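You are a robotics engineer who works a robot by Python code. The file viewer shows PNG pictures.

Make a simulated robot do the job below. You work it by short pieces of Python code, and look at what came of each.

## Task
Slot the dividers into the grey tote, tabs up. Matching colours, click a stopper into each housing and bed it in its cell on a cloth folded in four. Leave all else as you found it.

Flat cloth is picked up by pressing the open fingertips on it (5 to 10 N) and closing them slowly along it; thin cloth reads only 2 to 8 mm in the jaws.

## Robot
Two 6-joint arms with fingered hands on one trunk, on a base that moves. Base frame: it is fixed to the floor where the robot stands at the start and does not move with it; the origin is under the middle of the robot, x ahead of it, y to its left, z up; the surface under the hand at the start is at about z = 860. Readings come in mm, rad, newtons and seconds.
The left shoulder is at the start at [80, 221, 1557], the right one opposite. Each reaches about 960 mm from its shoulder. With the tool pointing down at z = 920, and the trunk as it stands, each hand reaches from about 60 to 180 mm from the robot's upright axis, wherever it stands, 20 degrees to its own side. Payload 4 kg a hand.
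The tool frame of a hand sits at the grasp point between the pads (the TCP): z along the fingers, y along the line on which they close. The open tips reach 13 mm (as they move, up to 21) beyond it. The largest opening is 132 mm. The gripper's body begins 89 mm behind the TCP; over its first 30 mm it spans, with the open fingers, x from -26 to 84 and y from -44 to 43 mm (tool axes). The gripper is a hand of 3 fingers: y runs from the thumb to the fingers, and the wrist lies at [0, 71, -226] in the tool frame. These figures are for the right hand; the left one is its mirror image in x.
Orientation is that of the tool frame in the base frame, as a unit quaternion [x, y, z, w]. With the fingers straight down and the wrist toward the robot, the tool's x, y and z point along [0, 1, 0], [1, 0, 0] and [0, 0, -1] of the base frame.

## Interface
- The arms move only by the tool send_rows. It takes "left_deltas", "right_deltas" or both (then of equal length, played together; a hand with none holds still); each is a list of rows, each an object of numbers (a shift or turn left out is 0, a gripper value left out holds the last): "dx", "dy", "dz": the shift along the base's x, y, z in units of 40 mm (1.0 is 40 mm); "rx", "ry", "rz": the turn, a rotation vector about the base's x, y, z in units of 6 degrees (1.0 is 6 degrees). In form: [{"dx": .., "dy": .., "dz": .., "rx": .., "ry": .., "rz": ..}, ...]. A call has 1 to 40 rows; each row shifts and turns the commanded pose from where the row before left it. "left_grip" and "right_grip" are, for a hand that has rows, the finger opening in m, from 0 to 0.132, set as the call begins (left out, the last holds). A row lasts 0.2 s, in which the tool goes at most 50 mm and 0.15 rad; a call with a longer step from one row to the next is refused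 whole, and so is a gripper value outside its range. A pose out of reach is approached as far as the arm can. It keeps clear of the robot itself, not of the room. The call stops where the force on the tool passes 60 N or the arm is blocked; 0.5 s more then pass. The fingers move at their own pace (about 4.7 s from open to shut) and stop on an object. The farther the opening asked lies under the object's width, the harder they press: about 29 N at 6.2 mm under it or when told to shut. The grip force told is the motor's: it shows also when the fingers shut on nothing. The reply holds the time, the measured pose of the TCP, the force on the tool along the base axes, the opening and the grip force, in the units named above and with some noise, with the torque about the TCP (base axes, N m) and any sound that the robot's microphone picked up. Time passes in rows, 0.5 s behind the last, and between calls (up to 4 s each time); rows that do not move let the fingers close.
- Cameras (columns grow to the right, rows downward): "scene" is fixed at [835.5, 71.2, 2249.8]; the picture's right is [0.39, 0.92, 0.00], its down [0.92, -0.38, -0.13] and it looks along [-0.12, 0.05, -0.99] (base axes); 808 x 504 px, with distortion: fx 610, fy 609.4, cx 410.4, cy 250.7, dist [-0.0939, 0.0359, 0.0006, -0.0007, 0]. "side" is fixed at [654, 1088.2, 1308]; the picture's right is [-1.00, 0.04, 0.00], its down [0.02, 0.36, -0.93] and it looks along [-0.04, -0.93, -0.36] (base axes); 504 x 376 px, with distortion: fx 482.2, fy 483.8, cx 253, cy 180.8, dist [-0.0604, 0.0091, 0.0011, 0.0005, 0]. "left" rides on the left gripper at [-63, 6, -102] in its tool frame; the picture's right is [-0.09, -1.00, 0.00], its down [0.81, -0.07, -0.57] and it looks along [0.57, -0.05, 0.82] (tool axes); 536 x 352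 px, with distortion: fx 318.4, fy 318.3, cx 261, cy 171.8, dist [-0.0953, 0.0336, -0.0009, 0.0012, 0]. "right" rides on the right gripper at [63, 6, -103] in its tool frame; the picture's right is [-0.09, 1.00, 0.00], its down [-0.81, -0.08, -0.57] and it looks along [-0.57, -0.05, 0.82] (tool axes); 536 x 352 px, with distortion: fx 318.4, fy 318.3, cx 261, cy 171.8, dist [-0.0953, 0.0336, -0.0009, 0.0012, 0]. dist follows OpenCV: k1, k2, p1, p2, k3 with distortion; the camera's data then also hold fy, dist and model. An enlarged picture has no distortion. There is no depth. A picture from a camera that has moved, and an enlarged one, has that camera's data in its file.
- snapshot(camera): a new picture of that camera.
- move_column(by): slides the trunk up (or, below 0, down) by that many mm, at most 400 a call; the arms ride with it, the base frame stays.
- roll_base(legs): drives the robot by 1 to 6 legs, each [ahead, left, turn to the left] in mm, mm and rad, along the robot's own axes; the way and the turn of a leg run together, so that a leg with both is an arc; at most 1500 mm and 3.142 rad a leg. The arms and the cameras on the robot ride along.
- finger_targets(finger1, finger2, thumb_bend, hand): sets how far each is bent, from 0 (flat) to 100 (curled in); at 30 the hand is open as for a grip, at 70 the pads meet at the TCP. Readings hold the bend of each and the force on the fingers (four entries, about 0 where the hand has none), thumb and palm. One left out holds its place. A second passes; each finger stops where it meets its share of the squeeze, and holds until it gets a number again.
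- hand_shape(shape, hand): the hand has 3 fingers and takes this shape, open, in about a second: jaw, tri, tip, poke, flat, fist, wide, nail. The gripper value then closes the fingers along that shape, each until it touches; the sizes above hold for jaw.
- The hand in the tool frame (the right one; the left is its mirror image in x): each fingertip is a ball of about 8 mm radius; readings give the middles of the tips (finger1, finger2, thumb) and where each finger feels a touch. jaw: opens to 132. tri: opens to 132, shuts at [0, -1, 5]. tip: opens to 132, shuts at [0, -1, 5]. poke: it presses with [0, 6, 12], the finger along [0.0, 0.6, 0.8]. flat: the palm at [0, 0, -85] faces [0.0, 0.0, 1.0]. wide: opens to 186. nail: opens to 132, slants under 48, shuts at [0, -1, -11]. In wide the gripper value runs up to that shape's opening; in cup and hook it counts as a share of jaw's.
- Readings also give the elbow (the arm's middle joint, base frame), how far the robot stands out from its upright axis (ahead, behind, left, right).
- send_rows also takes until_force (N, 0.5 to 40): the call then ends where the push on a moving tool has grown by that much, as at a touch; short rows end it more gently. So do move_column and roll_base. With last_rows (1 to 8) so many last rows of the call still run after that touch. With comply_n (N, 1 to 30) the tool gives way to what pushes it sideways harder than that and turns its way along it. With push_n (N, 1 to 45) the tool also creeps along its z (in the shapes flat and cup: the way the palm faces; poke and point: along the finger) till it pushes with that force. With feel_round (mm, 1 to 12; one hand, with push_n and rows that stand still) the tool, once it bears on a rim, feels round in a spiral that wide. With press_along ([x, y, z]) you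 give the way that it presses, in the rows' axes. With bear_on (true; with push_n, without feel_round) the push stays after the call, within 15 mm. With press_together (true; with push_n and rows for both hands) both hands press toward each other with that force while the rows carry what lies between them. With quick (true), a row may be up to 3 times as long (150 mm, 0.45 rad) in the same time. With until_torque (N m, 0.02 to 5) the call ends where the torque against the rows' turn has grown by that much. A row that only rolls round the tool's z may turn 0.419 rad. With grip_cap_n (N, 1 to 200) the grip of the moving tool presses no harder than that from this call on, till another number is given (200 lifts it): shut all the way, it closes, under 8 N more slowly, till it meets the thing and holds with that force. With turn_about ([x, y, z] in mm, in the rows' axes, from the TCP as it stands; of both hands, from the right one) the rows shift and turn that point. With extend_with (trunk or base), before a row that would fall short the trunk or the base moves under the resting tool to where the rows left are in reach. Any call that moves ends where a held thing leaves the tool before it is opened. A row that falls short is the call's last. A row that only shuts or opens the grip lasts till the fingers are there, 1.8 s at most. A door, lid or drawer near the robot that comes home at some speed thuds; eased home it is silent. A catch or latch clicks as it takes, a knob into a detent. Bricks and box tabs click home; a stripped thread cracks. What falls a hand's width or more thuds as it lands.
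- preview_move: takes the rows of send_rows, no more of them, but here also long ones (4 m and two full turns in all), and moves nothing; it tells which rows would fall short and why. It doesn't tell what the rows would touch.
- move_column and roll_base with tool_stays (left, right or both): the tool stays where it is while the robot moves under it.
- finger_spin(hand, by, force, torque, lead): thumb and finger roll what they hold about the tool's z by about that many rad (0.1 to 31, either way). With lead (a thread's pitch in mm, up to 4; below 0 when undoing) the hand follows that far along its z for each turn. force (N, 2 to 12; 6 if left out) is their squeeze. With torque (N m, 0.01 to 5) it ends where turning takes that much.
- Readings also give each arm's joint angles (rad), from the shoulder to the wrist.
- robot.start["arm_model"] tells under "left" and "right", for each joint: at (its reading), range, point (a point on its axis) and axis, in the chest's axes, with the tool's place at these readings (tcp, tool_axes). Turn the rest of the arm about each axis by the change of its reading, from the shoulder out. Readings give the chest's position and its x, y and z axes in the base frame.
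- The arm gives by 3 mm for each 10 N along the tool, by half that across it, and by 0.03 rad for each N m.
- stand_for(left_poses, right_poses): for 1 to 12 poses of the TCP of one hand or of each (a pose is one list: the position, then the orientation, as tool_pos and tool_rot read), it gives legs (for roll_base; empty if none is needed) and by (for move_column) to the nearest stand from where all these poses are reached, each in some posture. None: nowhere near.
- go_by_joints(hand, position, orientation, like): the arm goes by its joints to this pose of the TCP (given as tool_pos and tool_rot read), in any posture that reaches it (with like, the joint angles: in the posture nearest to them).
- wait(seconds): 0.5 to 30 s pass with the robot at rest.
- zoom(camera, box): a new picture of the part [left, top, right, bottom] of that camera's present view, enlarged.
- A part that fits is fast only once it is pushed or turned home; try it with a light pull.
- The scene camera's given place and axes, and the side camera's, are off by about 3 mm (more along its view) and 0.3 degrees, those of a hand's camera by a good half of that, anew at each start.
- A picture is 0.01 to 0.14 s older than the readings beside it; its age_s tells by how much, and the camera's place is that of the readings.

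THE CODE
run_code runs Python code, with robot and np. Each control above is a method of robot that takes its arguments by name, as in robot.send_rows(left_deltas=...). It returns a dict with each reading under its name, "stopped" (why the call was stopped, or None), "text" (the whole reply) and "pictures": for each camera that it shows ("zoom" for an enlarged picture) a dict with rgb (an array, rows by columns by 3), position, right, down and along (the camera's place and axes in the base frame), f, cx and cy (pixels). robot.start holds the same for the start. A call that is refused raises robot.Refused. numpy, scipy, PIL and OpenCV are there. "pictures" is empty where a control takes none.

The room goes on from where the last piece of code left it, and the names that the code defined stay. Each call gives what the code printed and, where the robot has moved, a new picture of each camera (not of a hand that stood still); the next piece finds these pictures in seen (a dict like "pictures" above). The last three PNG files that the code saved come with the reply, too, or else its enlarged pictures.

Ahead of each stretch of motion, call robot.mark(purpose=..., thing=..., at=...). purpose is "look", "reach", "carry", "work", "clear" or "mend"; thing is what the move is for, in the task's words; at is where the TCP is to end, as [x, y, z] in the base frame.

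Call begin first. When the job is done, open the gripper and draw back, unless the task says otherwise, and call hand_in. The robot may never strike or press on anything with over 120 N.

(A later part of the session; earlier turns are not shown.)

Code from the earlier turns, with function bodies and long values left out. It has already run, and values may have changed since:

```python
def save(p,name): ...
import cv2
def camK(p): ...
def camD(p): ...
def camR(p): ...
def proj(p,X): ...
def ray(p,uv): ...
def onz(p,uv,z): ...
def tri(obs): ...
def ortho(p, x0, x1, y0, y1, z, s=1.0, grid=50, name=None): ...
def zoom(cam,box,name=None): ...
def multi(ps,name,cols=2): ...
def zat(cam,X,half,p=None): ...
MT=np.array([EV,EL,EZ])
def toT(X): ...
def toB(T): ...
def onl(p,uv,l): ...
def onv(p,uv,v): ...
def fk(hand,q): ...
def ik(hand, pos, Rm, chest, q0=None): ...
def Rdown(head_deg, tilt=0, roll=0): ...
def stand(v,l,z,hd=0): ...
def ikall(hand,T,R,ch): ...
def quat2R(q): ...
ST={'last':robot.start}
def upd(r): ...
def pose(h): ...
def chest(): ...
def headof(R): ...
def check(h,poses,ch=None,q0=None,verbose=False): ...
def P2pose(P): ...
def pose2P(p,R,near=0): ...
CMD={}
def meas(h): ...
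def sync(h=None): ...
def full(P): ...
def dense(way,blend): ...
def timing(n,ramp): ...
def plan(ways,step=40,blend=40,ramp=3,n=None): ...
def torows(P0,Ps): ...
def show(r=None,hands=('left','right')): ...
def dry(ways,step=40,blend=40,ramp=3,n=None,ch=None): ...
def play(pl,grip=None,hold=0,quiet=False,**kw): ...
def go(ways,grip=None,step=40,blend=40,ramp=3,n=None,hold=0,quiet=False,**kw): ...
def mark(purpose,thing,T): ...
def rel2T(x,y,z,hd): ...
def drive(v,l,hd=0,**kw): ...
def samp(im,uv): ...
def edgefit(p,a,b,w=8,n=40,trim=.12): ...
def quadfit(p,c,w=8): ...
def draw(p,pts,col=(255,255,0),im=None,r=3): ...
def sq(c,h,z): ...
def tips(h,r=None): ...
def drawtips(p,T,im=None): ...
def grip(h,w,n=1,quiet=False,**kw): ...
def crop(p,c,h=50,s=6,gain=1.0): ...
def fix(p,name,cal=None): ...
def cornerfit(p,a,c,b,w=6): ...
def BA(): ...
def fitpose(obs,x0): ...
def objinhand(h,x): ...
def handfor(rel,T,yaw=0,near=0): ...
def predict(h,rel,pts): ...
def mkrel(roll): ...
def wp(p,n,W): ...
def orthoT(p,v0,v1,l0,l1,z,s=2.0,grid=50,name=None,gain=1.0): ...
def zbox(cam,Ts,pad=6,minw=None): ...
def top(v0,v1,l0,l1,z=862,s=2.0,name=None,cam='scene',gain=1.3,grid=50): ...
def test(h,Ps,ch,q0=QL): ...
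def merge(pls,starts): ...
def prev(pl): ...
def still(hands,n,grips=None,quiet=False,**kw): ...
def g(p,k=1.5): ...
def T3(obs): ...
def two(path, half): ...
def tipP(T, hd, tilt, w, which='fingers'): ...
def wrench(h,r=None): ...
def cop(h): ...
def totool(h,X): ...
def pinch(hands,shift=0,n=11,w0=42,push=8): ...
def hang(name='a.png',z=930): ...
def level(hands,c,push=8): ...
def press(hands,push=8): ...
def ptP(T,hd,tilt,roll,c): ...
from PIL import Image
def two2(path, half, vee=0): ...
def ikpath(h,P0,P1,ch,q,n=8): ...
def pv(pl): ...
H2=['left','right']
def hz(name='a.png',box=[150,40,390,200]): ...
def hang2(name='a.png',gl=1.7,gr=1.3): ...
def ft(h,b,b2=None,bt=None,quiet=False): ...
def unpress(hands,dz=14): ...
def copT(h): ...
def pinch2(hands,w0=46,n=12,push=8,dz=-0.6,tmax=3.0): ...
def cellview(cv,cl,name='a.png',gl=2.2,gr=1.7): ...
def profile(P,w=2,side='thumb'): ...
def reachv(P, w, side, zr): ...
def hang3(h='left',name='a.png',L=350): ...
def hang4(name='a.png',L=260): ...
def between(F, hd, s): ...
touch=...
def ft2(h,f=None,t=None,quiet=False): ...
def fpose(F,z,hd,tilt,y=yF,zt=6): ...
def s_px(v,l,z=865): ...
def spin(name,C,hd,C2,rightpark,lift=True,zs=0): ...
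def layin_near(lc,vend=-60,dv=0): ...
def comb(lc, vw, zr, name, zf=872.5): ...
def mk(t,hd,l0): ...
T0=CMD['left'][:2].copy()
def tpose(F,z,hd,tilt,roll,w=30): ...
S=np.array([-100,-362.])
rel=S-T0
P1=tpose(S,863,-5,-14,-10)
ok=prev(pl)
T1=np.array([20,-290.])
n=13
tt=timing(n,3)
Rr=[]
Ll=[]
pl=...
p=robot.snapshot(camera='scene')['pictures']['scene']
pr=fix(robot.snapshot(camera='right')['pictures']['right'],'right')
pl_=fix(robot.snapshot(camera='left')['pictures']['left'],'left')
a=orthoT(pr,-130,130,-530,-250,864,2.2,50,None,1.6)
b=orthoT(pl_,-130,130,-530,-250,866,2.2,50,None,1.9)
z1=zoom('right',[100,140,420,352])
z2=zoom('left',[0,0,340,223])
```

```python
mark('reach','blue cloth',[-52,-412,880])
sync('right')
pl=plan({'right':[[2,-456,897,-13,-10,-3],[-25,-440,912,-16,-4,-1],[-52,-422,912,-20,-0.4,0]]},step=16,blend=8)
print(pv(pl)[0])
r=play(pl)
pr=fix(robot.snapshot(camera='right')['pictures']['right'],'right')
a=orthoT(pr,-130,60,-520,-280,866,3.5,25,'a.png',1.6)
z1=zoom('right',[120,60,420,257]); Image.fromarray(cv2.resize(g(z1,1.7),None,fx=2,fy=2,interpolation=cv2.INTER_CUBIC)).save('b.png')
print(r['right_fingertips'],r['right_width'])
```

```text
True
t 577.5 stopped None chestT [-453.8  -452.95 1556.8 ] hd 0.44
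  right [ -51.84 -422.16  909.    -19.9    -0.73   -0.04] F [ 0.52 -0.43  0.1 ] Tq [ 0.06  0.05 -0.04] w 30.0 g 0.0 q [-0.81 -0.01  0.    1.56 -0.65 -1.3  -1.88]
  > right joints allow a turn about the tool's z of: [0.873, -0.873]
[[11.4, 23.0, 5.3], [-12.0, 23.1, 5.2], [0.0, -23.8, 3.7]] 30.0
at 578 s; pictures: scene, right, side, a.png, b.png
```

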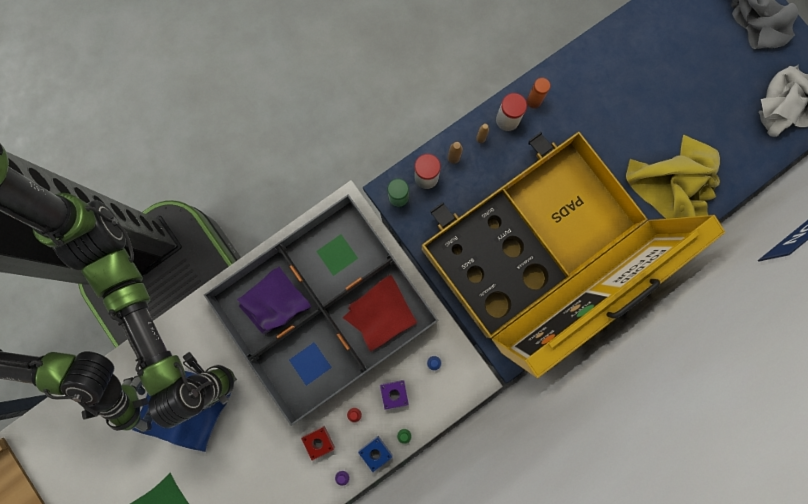

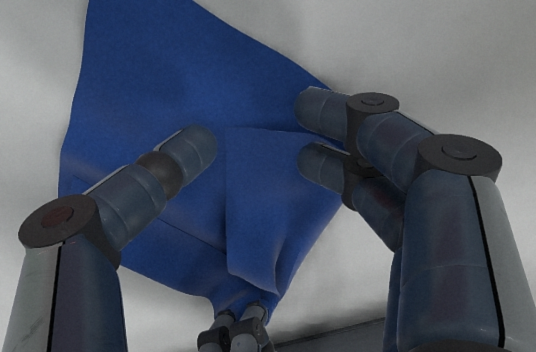

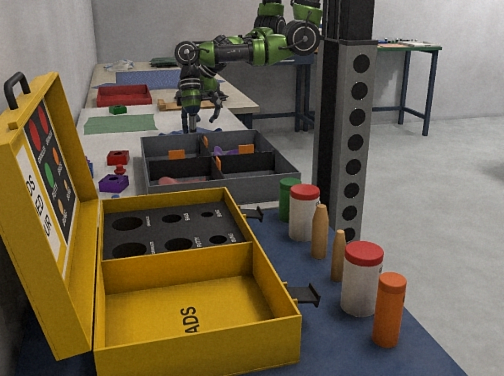

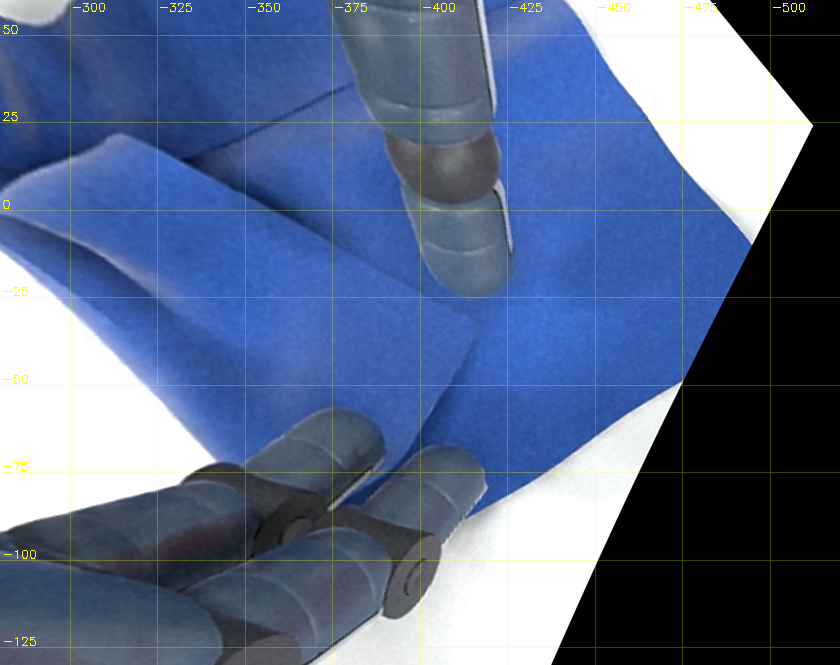

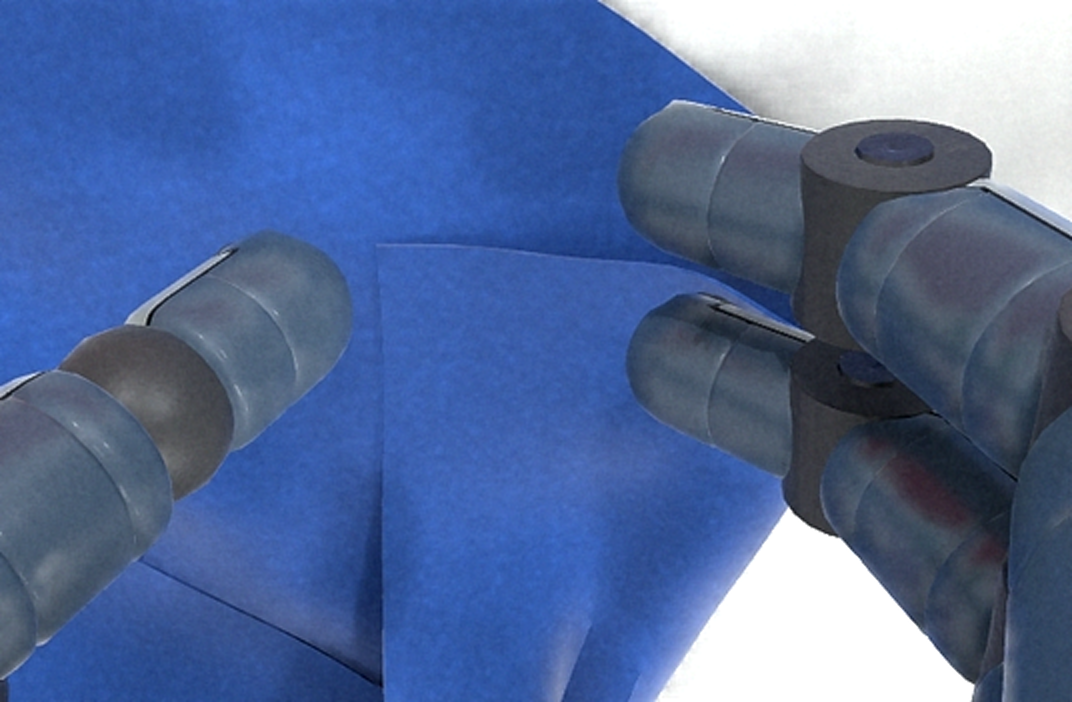

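```python
P=[-48.5,-384,880,-27,-0.4,0]
mark('reach','blue cloth',P)
pl=plan({'right':[[-49,-386,904,-26,-0.4,0],P]},step=14,blend=10)
ok,t=pv(pl); print(ok,t[:600])
if ok:
    r=play(pl,hold=1)
    pr=fix(robot.snapshot(camera='right')['pictures']['right'],'right')
    a=orthoT(pr,-130,60,-520,-280,866,3.5,25,'a.png',1.6)
    z1=zoom('right',[120,40,420,237]); Image.fromarray(cv2.resize(g(z1,1.7),None,fx=2,fy=2,interpolation=cv2.INTER_CUBIC)).save('b.png')
```

```text
True every row is in reach
right fingertips at the last pose, as now bent (base frame): [[726.0, -487.0, 872.0], [731.0, -463.0, 872.0], [774.0, -486.0, 873.0]]
t 579.5 stopped None chestT [-453.51 -452.6  1556.8 ] hd 0.44
  right [ -48.53 -384.1   877.2   -26.9    -0.64    0.08] F [ 0.17 -0.14  0.  ] Tq [0.03 0.02 0.01] w 30.0 g 0.0 q [-0.87  0.12  0.    1.32 -0.69 -1.33 -1.65]
  > right joints allow a turn about the tool's z of: [0.0, -1.047]
at 580 s; pictures: scene, right, side, a.png, b.png
```

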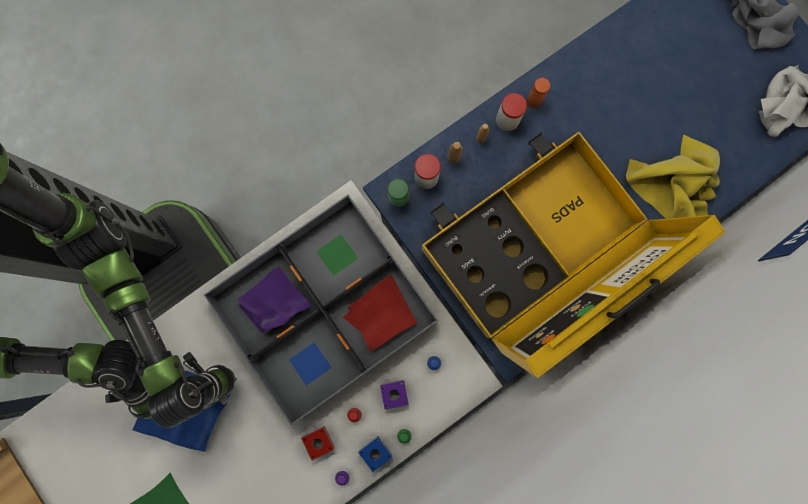

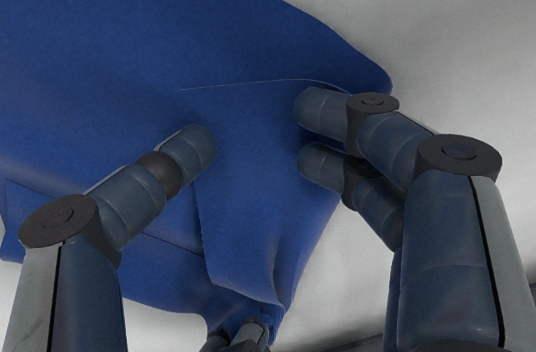

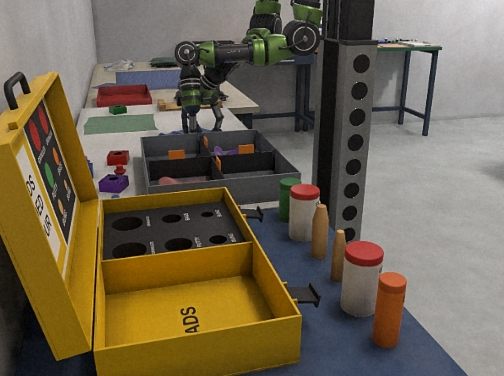

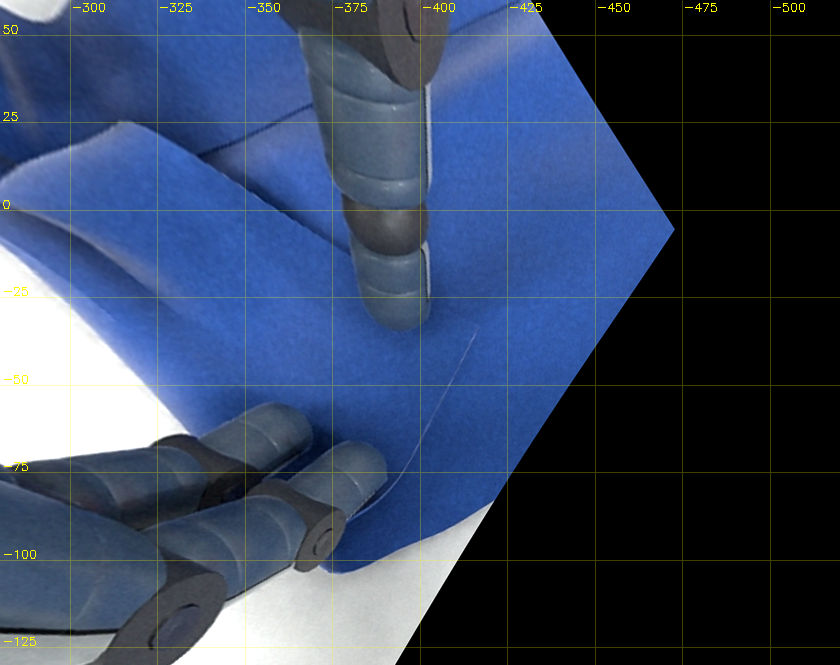

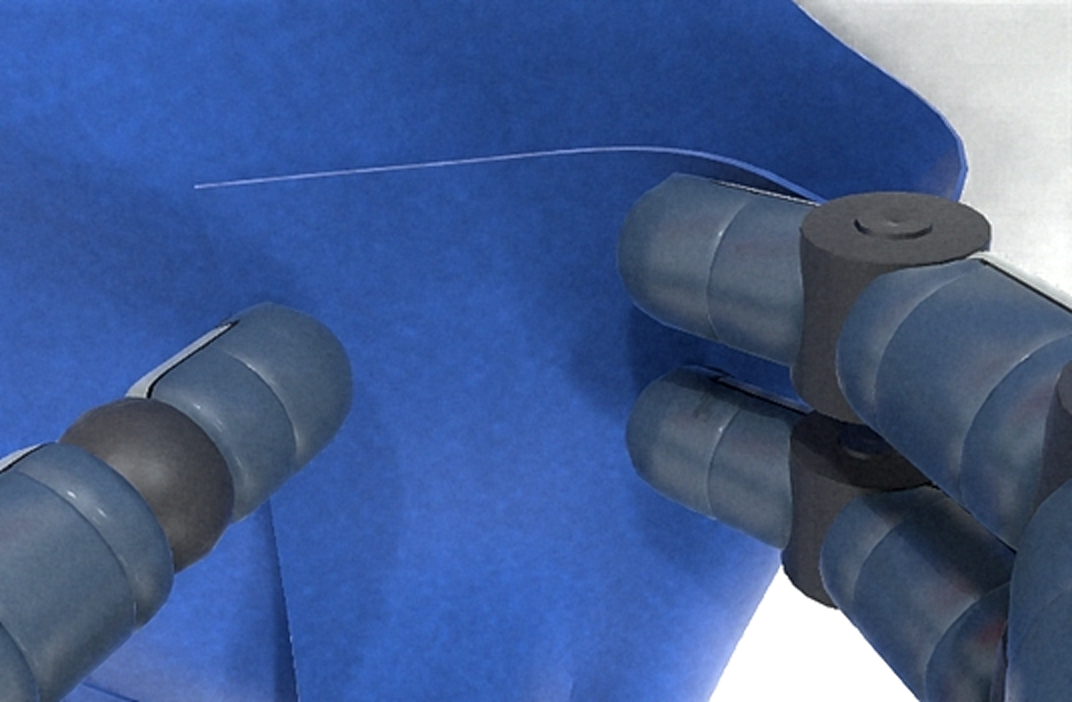

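```python
mark('work','blue cloth',[-48.5,-384,875])
c=press(['right'])
r=pinch(['right'],shift=0,n=9,w0=30)
z1=zoom('right',[120,40,420,237]); Image.fromarray(cv2.resize(g(z1,1.7),None,fx=2,fy=2,interpolation=cv2.INTER_CUBIC)).save('b.png')
```

```text
{'right': (np.float64(-5.4), np.float64(-7.9), array([ -47.73, -383.78,  875.6 ,  -26.9 ,   -0.5 ,   -0.1 ]))}
t 585.0 stopped None chestT [-454.33 -453.03 1556.8 ] hd 0.44
  right [ -47.43 -382.92  875.4   -26.9    -0.66   -0.08] F [ 0.77 -1.11  8.1 ] Tq [-0.02  0.08 -0.02] w 0.0 g 25.5 q [-0.87  0.12  0.    1.3  -0.69 -1.32 -1.65]
  > right joints allow a turn about the tool's z of: [0.175, -1.047]
right [[11.8, 3.6, 5.6], [-12.0, 4.1, 5.0], [-0.3, -7.3, 3.6]]
at 585 s; pictures: scene, right, side, b.png
```

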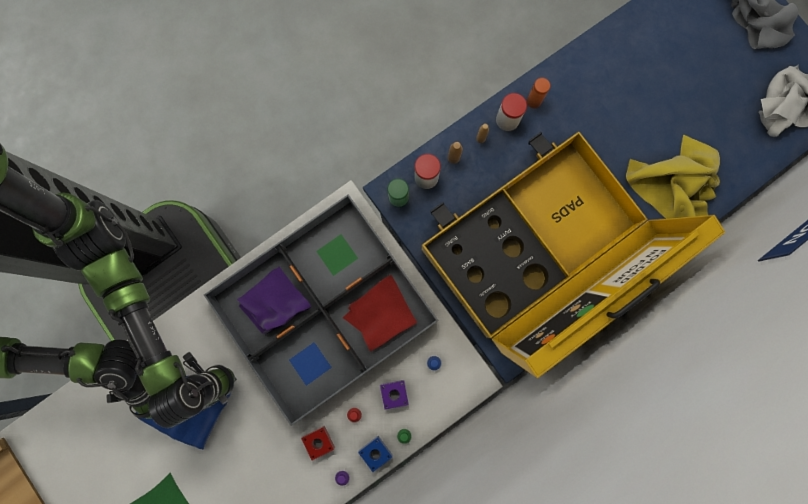

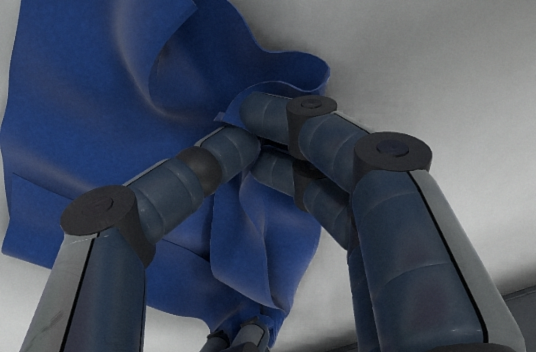

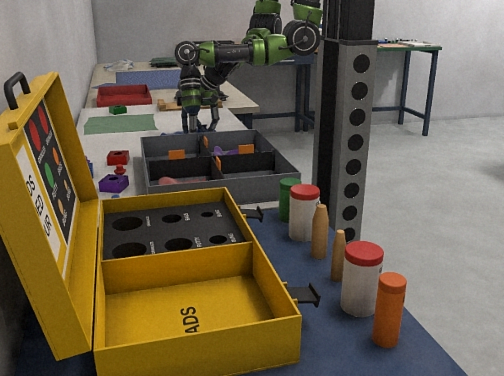

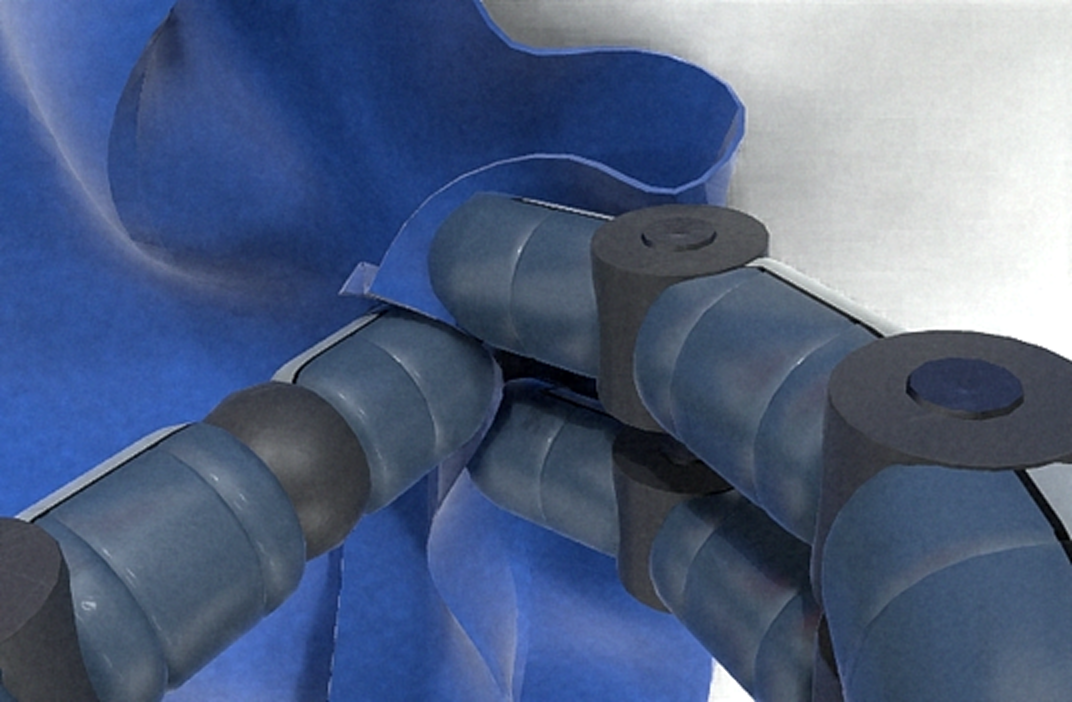

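```python
mark('work','blue cloth',[-70,-400,915])
sync('right')
pl=plan({'right':[[-48,-384,892,-27,-0.6,0],[-68,-398,915,-30,-2,0]]},step=12,blend=10)
print(pv(pl)[0])
r=play(pl)
z1=zoom('right',[120,40,420,237]); Image.fromarray(cv2.resize(g(z1,1.7),None,fx=2,fy=2,interpolation=cv2.INTER_CUBIC)).save('b.png')
print(r['right_fingertips'])
```

```text
True
t 587.2 stopped None chestT [-453.68 -452.87 1556.8 ] hd 0.44
  right [ -68.8  -398.64  911.6   -30.18   -2.36    0.11] F [ 1.33  2.15 -1.4 ] Tq [ 0.02 -0.06 -0.02] w 0.0 g 25.3 q [-0.88  0.04  0.    1.51 -0.65 -1.46 -1.69]
  > right joints allow a turn about the tool's z of: [0.175, -1.047]
[[11.8, 3.6, 5.6], [-12.0, 4.1, 5.0], [-0.3, -7.3, 3.6]]
at 588 s; pictures: scene, right, side, b.png
```

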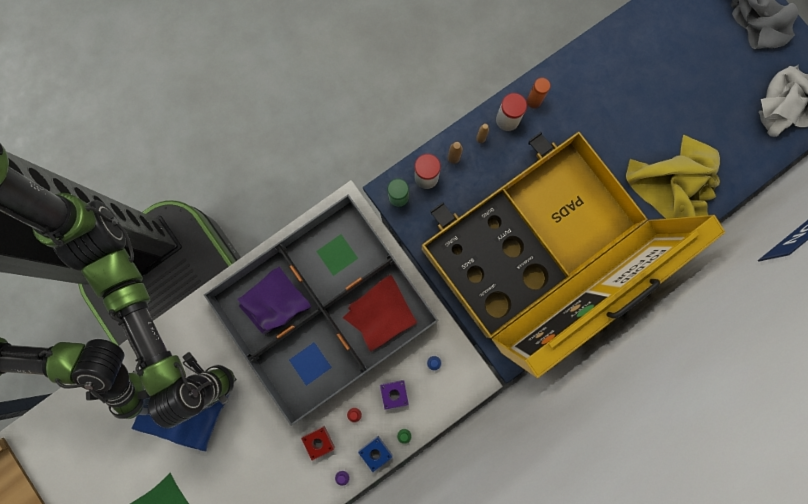

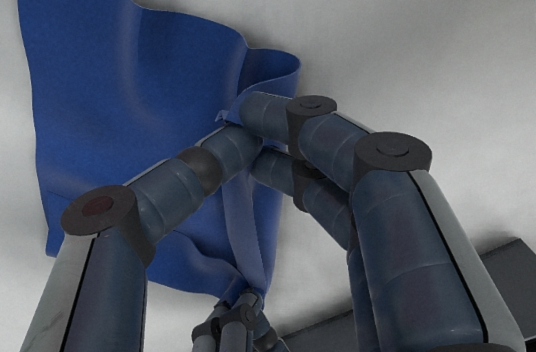

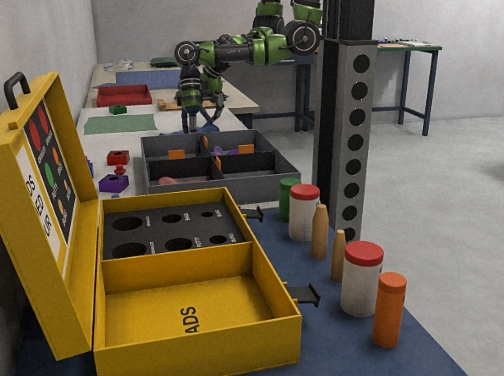

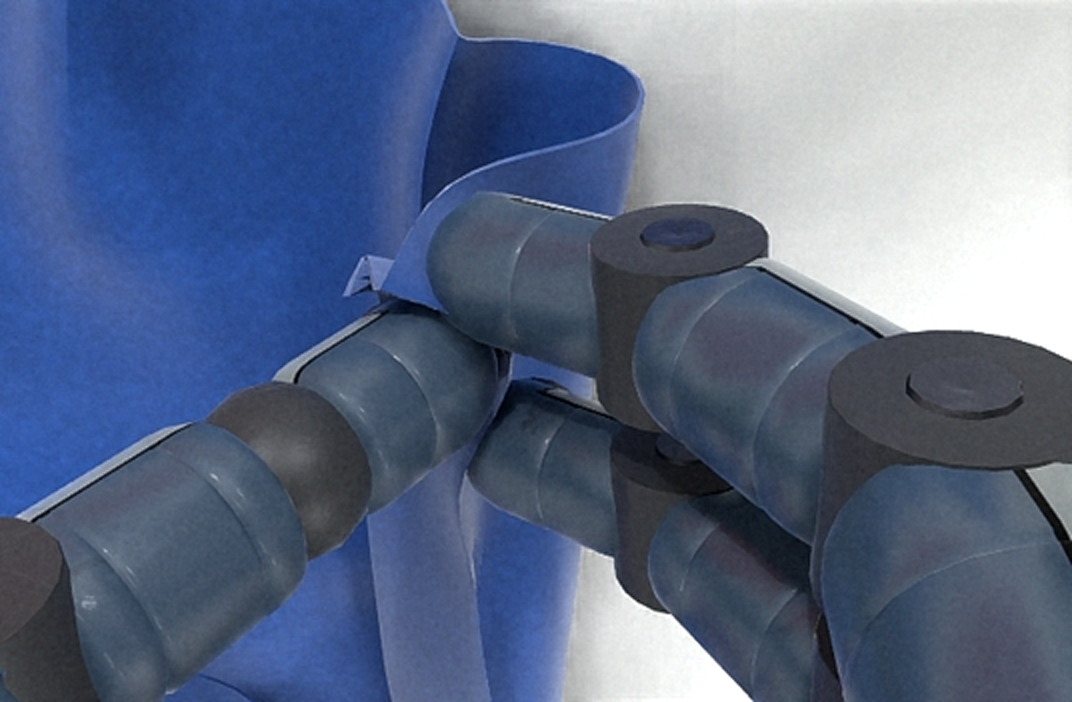

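```python
r=ST['last']
for h in H2: print(h,meas(h),np.array(r[h+'_contact_force'])@MT.T)
SD=zbox('side',[[a,-380,b] for a in (-130,110) for b in (850,960)])
multi([g(robot.snapshot(camera='left')['pictures']['left'],1.7),g(robot.snapshot(camera='right')['pictures']['right'],1.5),g(SD,1.6),top(-120,130,-540,-240,866,1.6,gain=1.6)],'a.png')
z1=zoom('right',[130,150,400,327]); Image.fromarray(cv2.resize(g(z1,1.7),None,fx=2,fy=2,interpolation=cv2.INTER_CUBIC)).save('b.png')
```

```text
left [  19.34 -290.47  897.1    92.3   -18.02    0.21] [-1.78 -2.77 -0.8 ]
right [ -68.8  -398.64  911.6   -30.18   -2.36    0.11] [ 1.33  2.15 -1.4 ]
at 588 s; pictures: a.png, b.png
```

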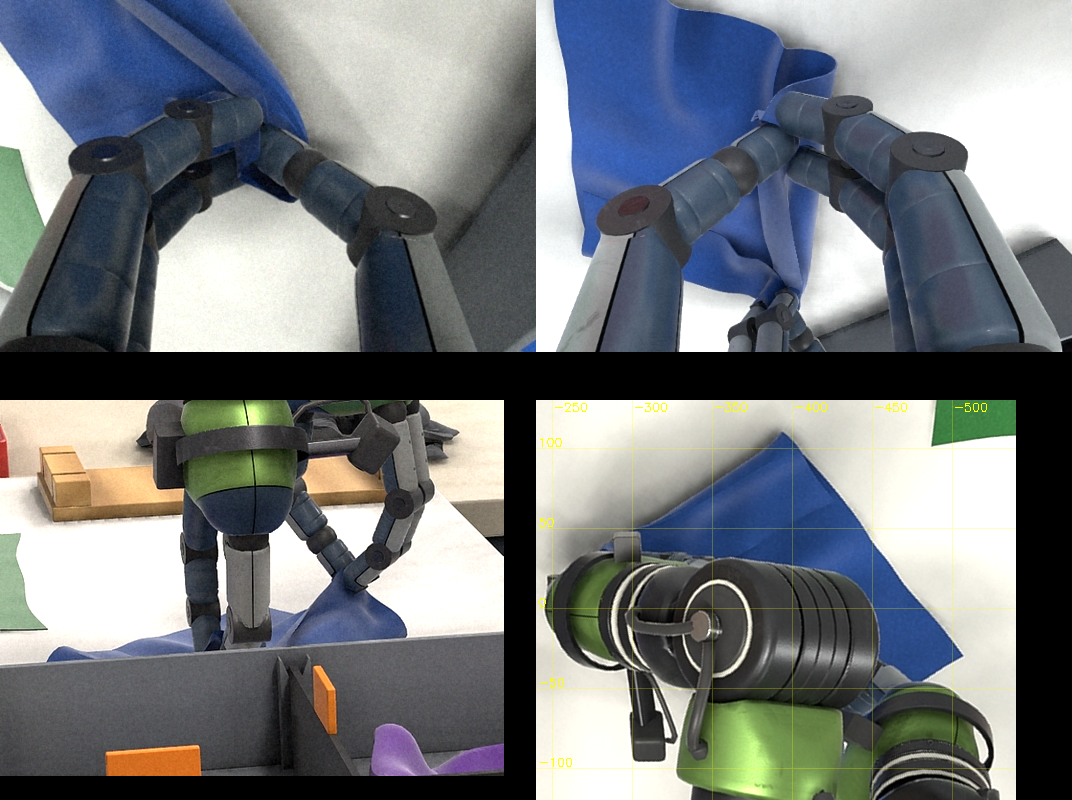

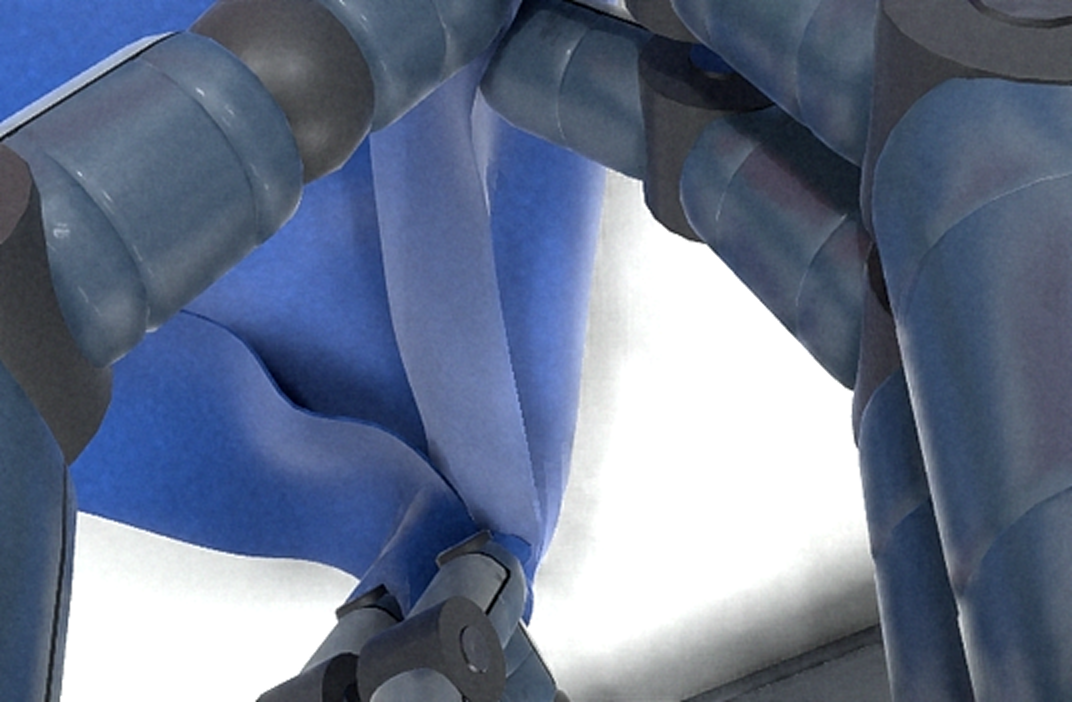

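```python
z1=zoom('left',[190,70,350,215]); Image.fromarray(cv2.resize(g(z1,2.3),None,fx=2,fy=2,interpolation=cv2.INTER_CUBIC)).save('a.png')
z2=zoom('right',[170,260,310,352]); Image.fromarray(cv2.resize(g(z2,2.0),None,fx=2,fy=2,interpolation=cv2.INTER_CUBIC)).save('b.png')
print(ST['last']['left_fingertips'],ST['last']['left_width'])
```

```text
[[-11.6, 7.8, 4.7], [11.6, 7.3, 5.0], [0.1, -3.5, 3.1]] 0.0
at 588 s; pictures: a.png, b.png
```

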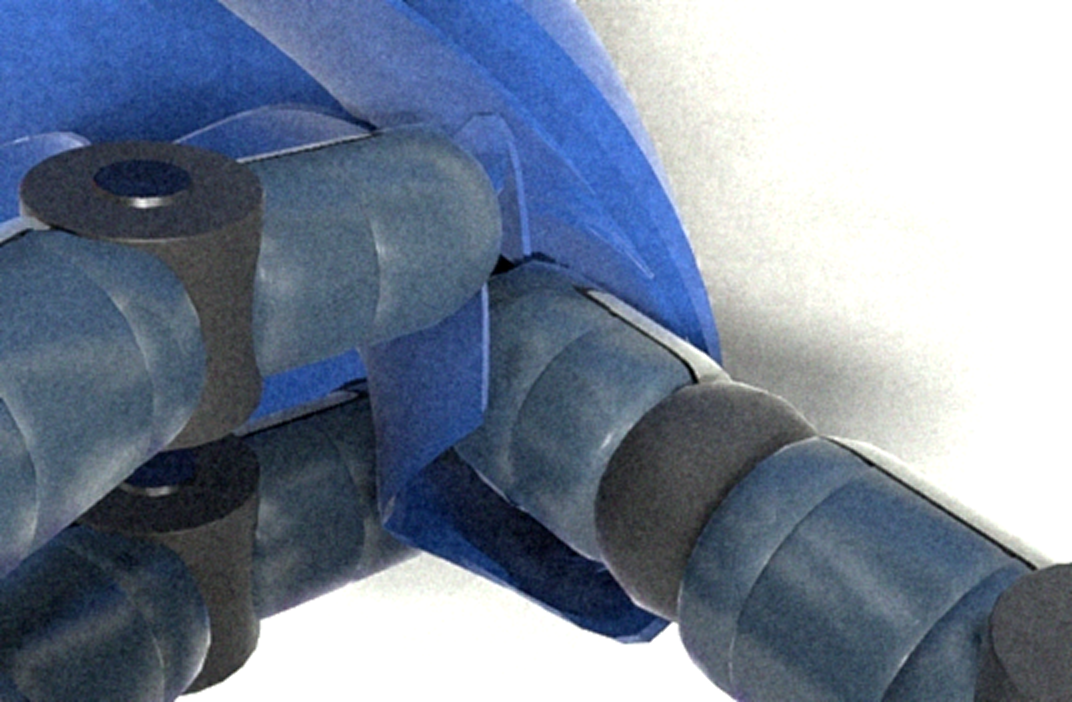

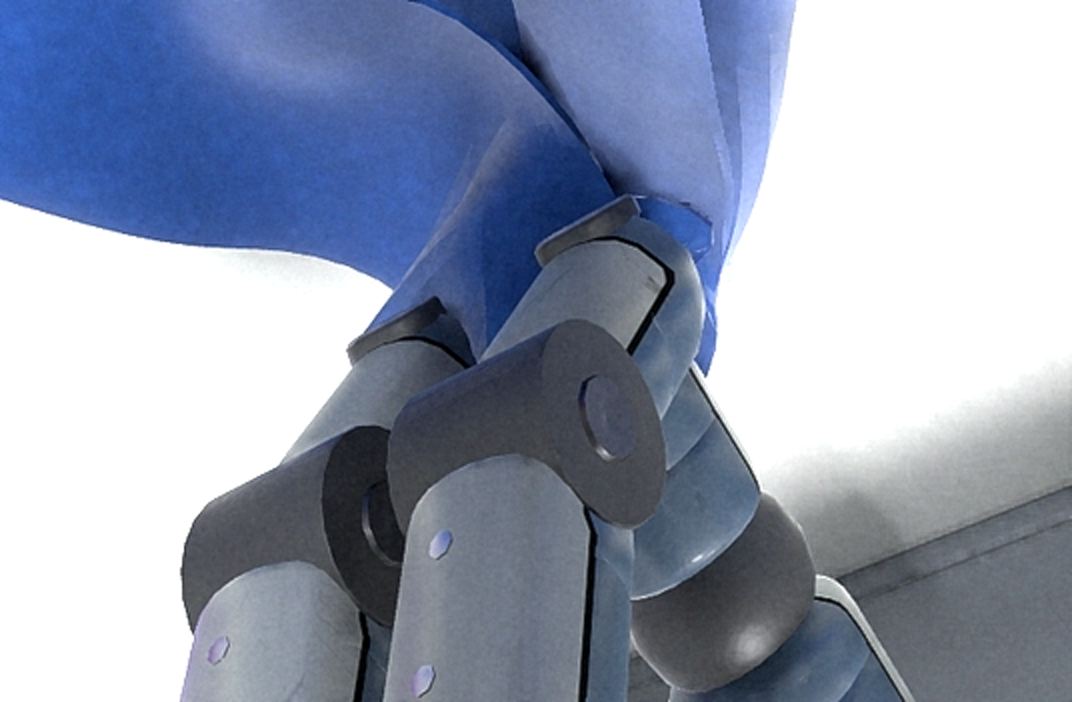

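```python
mark('mend','blue cloth',[17,-294,886])
sync()
pl=plan({'left':[[17,-294,886,92,-10,0]]},n=5)
print(pv(pl)[0])
r=play(pl,quiet=True)
pl=plan({'left':[[17,-294,889,90,-8,0],[22,-288,905,80,-2,0]]},n=9,blend=4)
pl={'left':np.r_[np.repeat(CMD['left'][None],3,0),pl['left']]}
r=play(pl,grip={'left':50})
pl_=fix(robot.snapshot(camera='left')['pictures']['left'],'left')
a=orthoT(pl_,-50,110,-400,-230,868,4,25,'a.png',2.0)
z1=zoom('left',[110,20,410,217]); Image.fromarray(cv2.resize(g(z1,2.0),None,fx=2,fy=2,interpolation=cv2.INTER_CUBIC)).save('b.png')
z2=zoom('right',[130,200,360,352]); Image.fromarray(cv2.resize(g(z2,1.8),None,fx=2,fy=2,interpolation=cv2.INTER_CUBIC)).save('c.png')
```

```text
True
t 591.3 stopped None chestT [-453.68 -452.87 1556.8 ] hd 0.44
  left [  17.84 -292.47  888.4    91.99  -11.95    0.14] F [-0.22  0.36 -0.2 ] Tq [-0.03 -0.05  0.02] w 51.1 g 0.0 q [-0.22  0.07  0.    1.43 -0.48 -1.62 -1.32]
  > left hand out of reach, approached as far as the arm can: row 7 (row 7: the arm would meet the other arm; short by 4.0 mm and 0.035 rad)
  > left joints allow a turn about the tool's z of: [0.0, -0.873]
at 593 s; pictures: scene, left, side, a.png, b.png, c.png
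```

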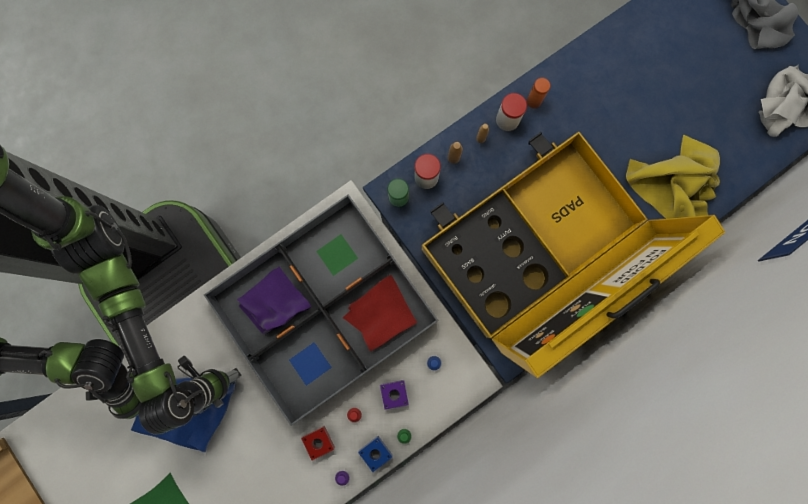

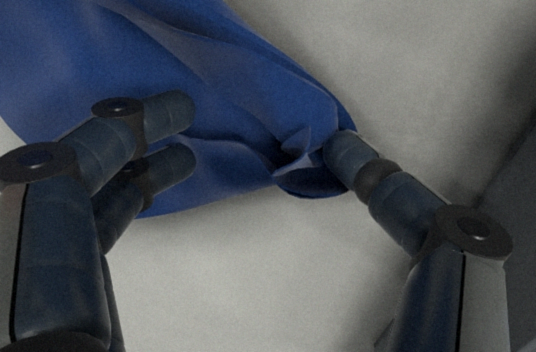

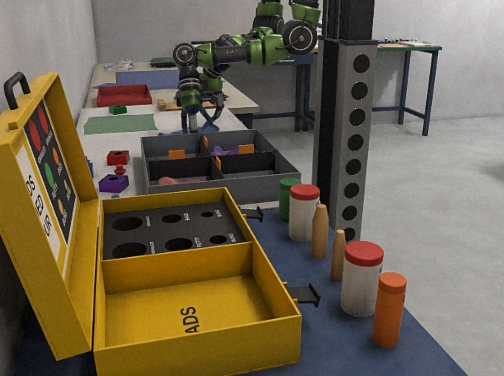

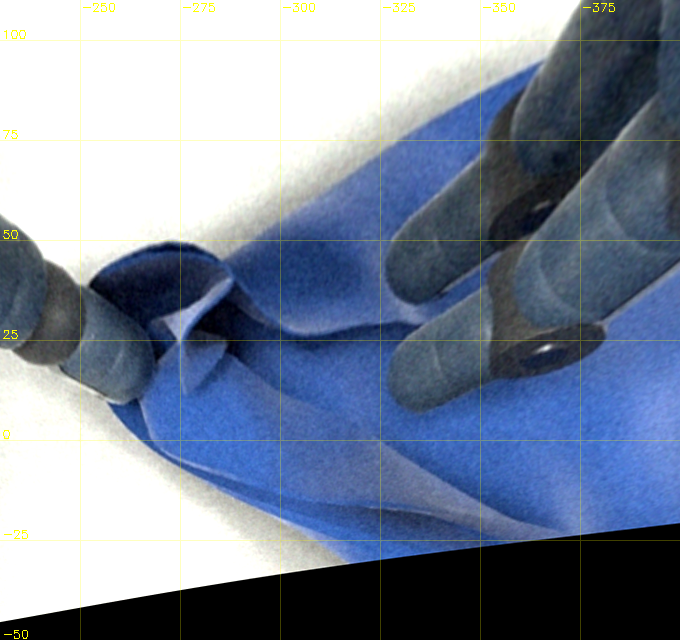

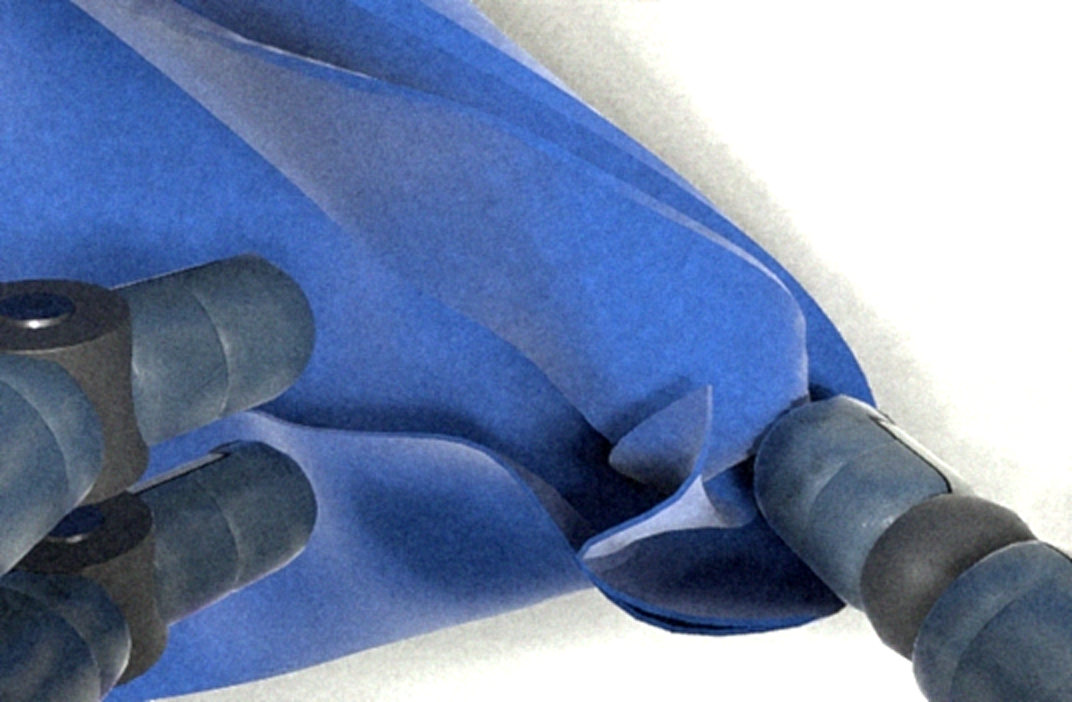

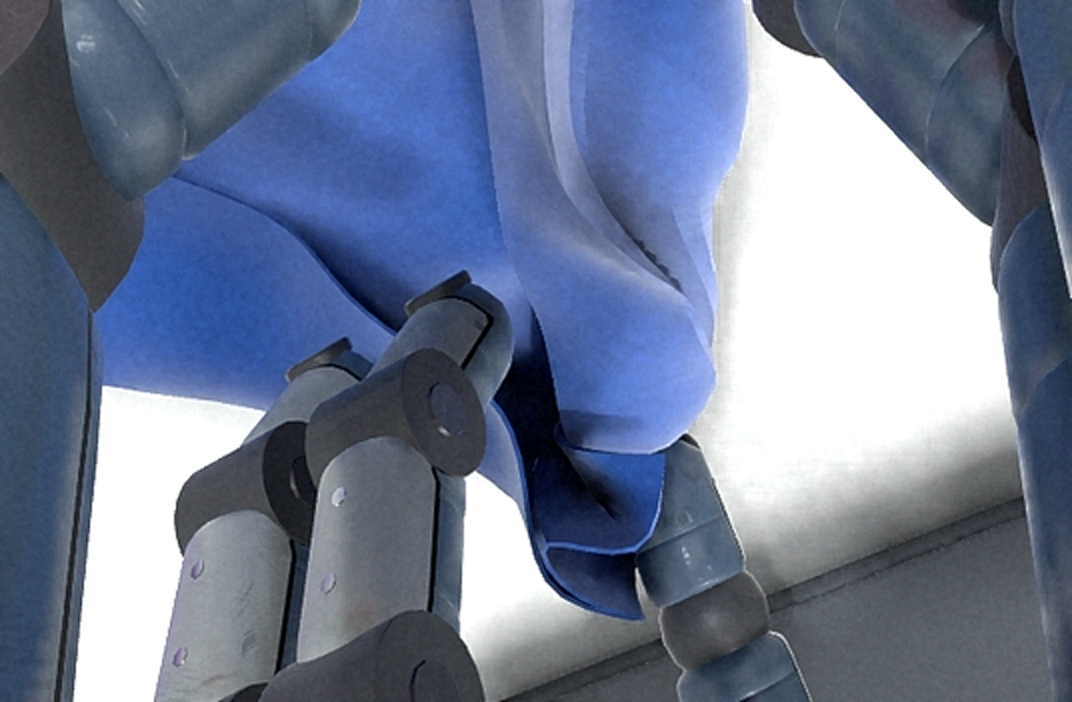

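```python
sync()
Z1=fix(z1,'left'); Z2=fix(z2,'right')
for a_,b_ in [((710,386),(665,452)),((700,475),(640,548)),((580,555),(545,548)),((610,455),(555,425)),((490,452),(497,402)),((255,410),(295,235))]:
    print(a_,b_,T3([(Z1,np.array(a_)/2),(Z2,np.array(b_)/2)]))
pr=fix(robot.snapshot(camera='right')['pictures']['right'],'right')
a=orthoT(pr,-130,130,-530,-250,865,3.2,25,'a.png',1.7)
print(meas('left'),meas('right'),ST['last']['left_fingertips'])
```

```text
(710, 386) (665, 452) (array([   4.08, -276.5 ,  883.75]), array([0.6, 0.4]))
(700, 475) (640, 548) (array([   8.94, -276.01,  896.8 ]), array([7.7, 5.1]))
(580, 555) (545, 548) (array([  20.49, -285.99,  897.33]), array([4.1, 3. ]))
(610, 455) (555, 425) (array([  18.84, -285.96,  877.38]), array([1.4, 1. ]))
(490, 452) (497, 402) (array([  20.14, -299.86,  880.13]), array([0.5, 0.4]))
(255, 410) (295, 235) (array([  31.54, -336.68,  864.76]), array([1.9, 1.8]))
[  17.84 -292.47  888.4    91.99  -11.95    0.14] [ -68.84 -399.66  911.9   -30.18   -2.36    0.11] [[-12.2, 32.8, 4.6], [12.4, 32.7, 4.8], [0.2, -34.9, 3.9]]
at 593 s; pictures: a.png
```

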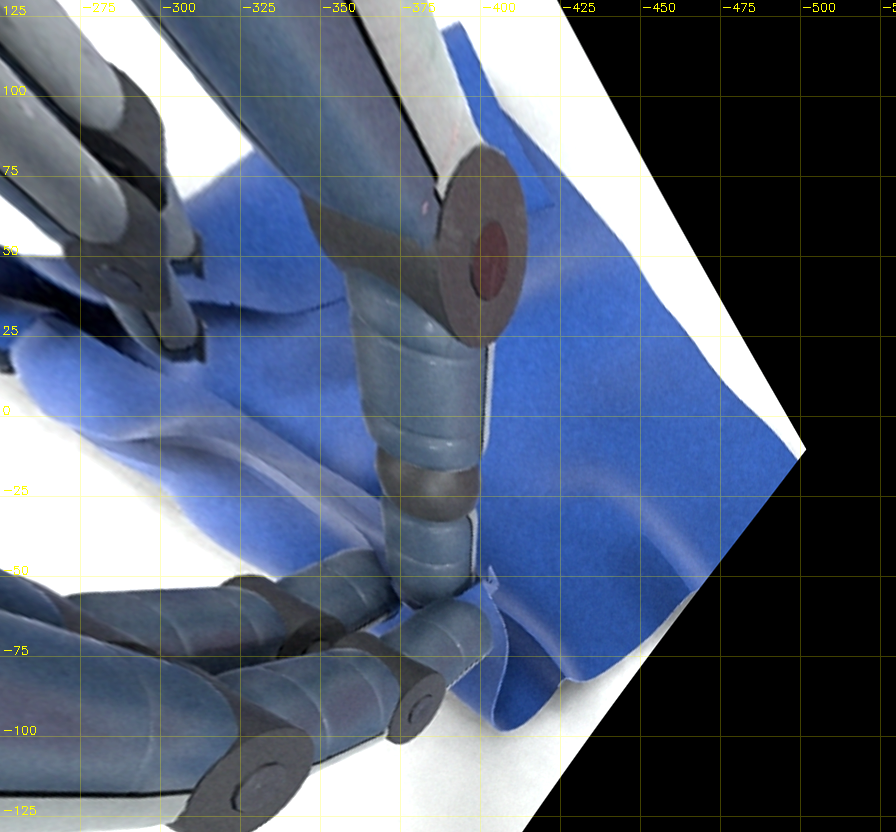

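```python
mark('mend','blue cloth',[30,-280,915])
sync()
pl=plan({'left':[[18,-288,902,90,-12,0],[28,-280,918,84,-8,0]],'right':[[-76,-404,911,-31,-2,0],[-86,-412,908,-32,-2,0]]},n=8,blend=6)
ok,t=pv(pl); print(ok,t[:300])
if ok:
    r=play(pl)
    pl_=fix(robot.snapshot(camera='left')['pictures']['left'],'left')
    a=orthoT(pl_,-50,110,-400,-230,868,4,25,'a.png',2.0)
    z1=zoom('left',[150,20,390,178]); Image.fromarray(cv2.resize(g(z1,2.2),None,fx=2,fy=2,interpolation=cv2.INTER_CUBIC)).save('b.png')
    z2=zoom('right',[150,220,350,352]); Image.fromarray(cv2.resize(g(z2,1.9),None,fx=2,fy=2,interpolation=cv2.INTER_CUBIC)).save('c.png')
```

```text
True every row is in reach
left fingertips at the last pose, as now bent (base frame): [[793.0, -396.0, 918.0], [817.0, -393.0, 918.0], [797.0, -328.0, 909.0]]
right fingertips at the last pose, as now bent (base frame): [[714.0, -526.0, 903.0], [720.0, -503.0, 903.0], [728.0, -519.0, 904.0]]
t 594.9 stopped None chestT [-453.5  -453.02 1556.8 ] hd 0.44
  left [  28.15 -280.52  917.8    83.88   -8.03   -0.16] F [ 0.02  0.51 -1.7 ] Tq [-0.04 -0.02  0.  ] w 51.1 g 0.1 q [-0.22  0.08  0.    1.5  -0.56 -1.64 -1.49]
  right [ -85.89 -411.88  908.4   -31.9    -1.88    0.06] F [ 1.36 -0.32  0.1 ] Tq [ 0.07  0.18 -0.03] w 0.0 g 24.6 q [-0.89 -0.01  0.    1.56 -0.66 -1.49 -1.65]
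  > left joints allow a turn about the tool's z of: [1.396, -0.698]
  > right joints allow a turn about the tool's z of: [0.175, -1.047]
at 595 s; pictures: scene, right, left, side, a.png, b.png, c.png
```

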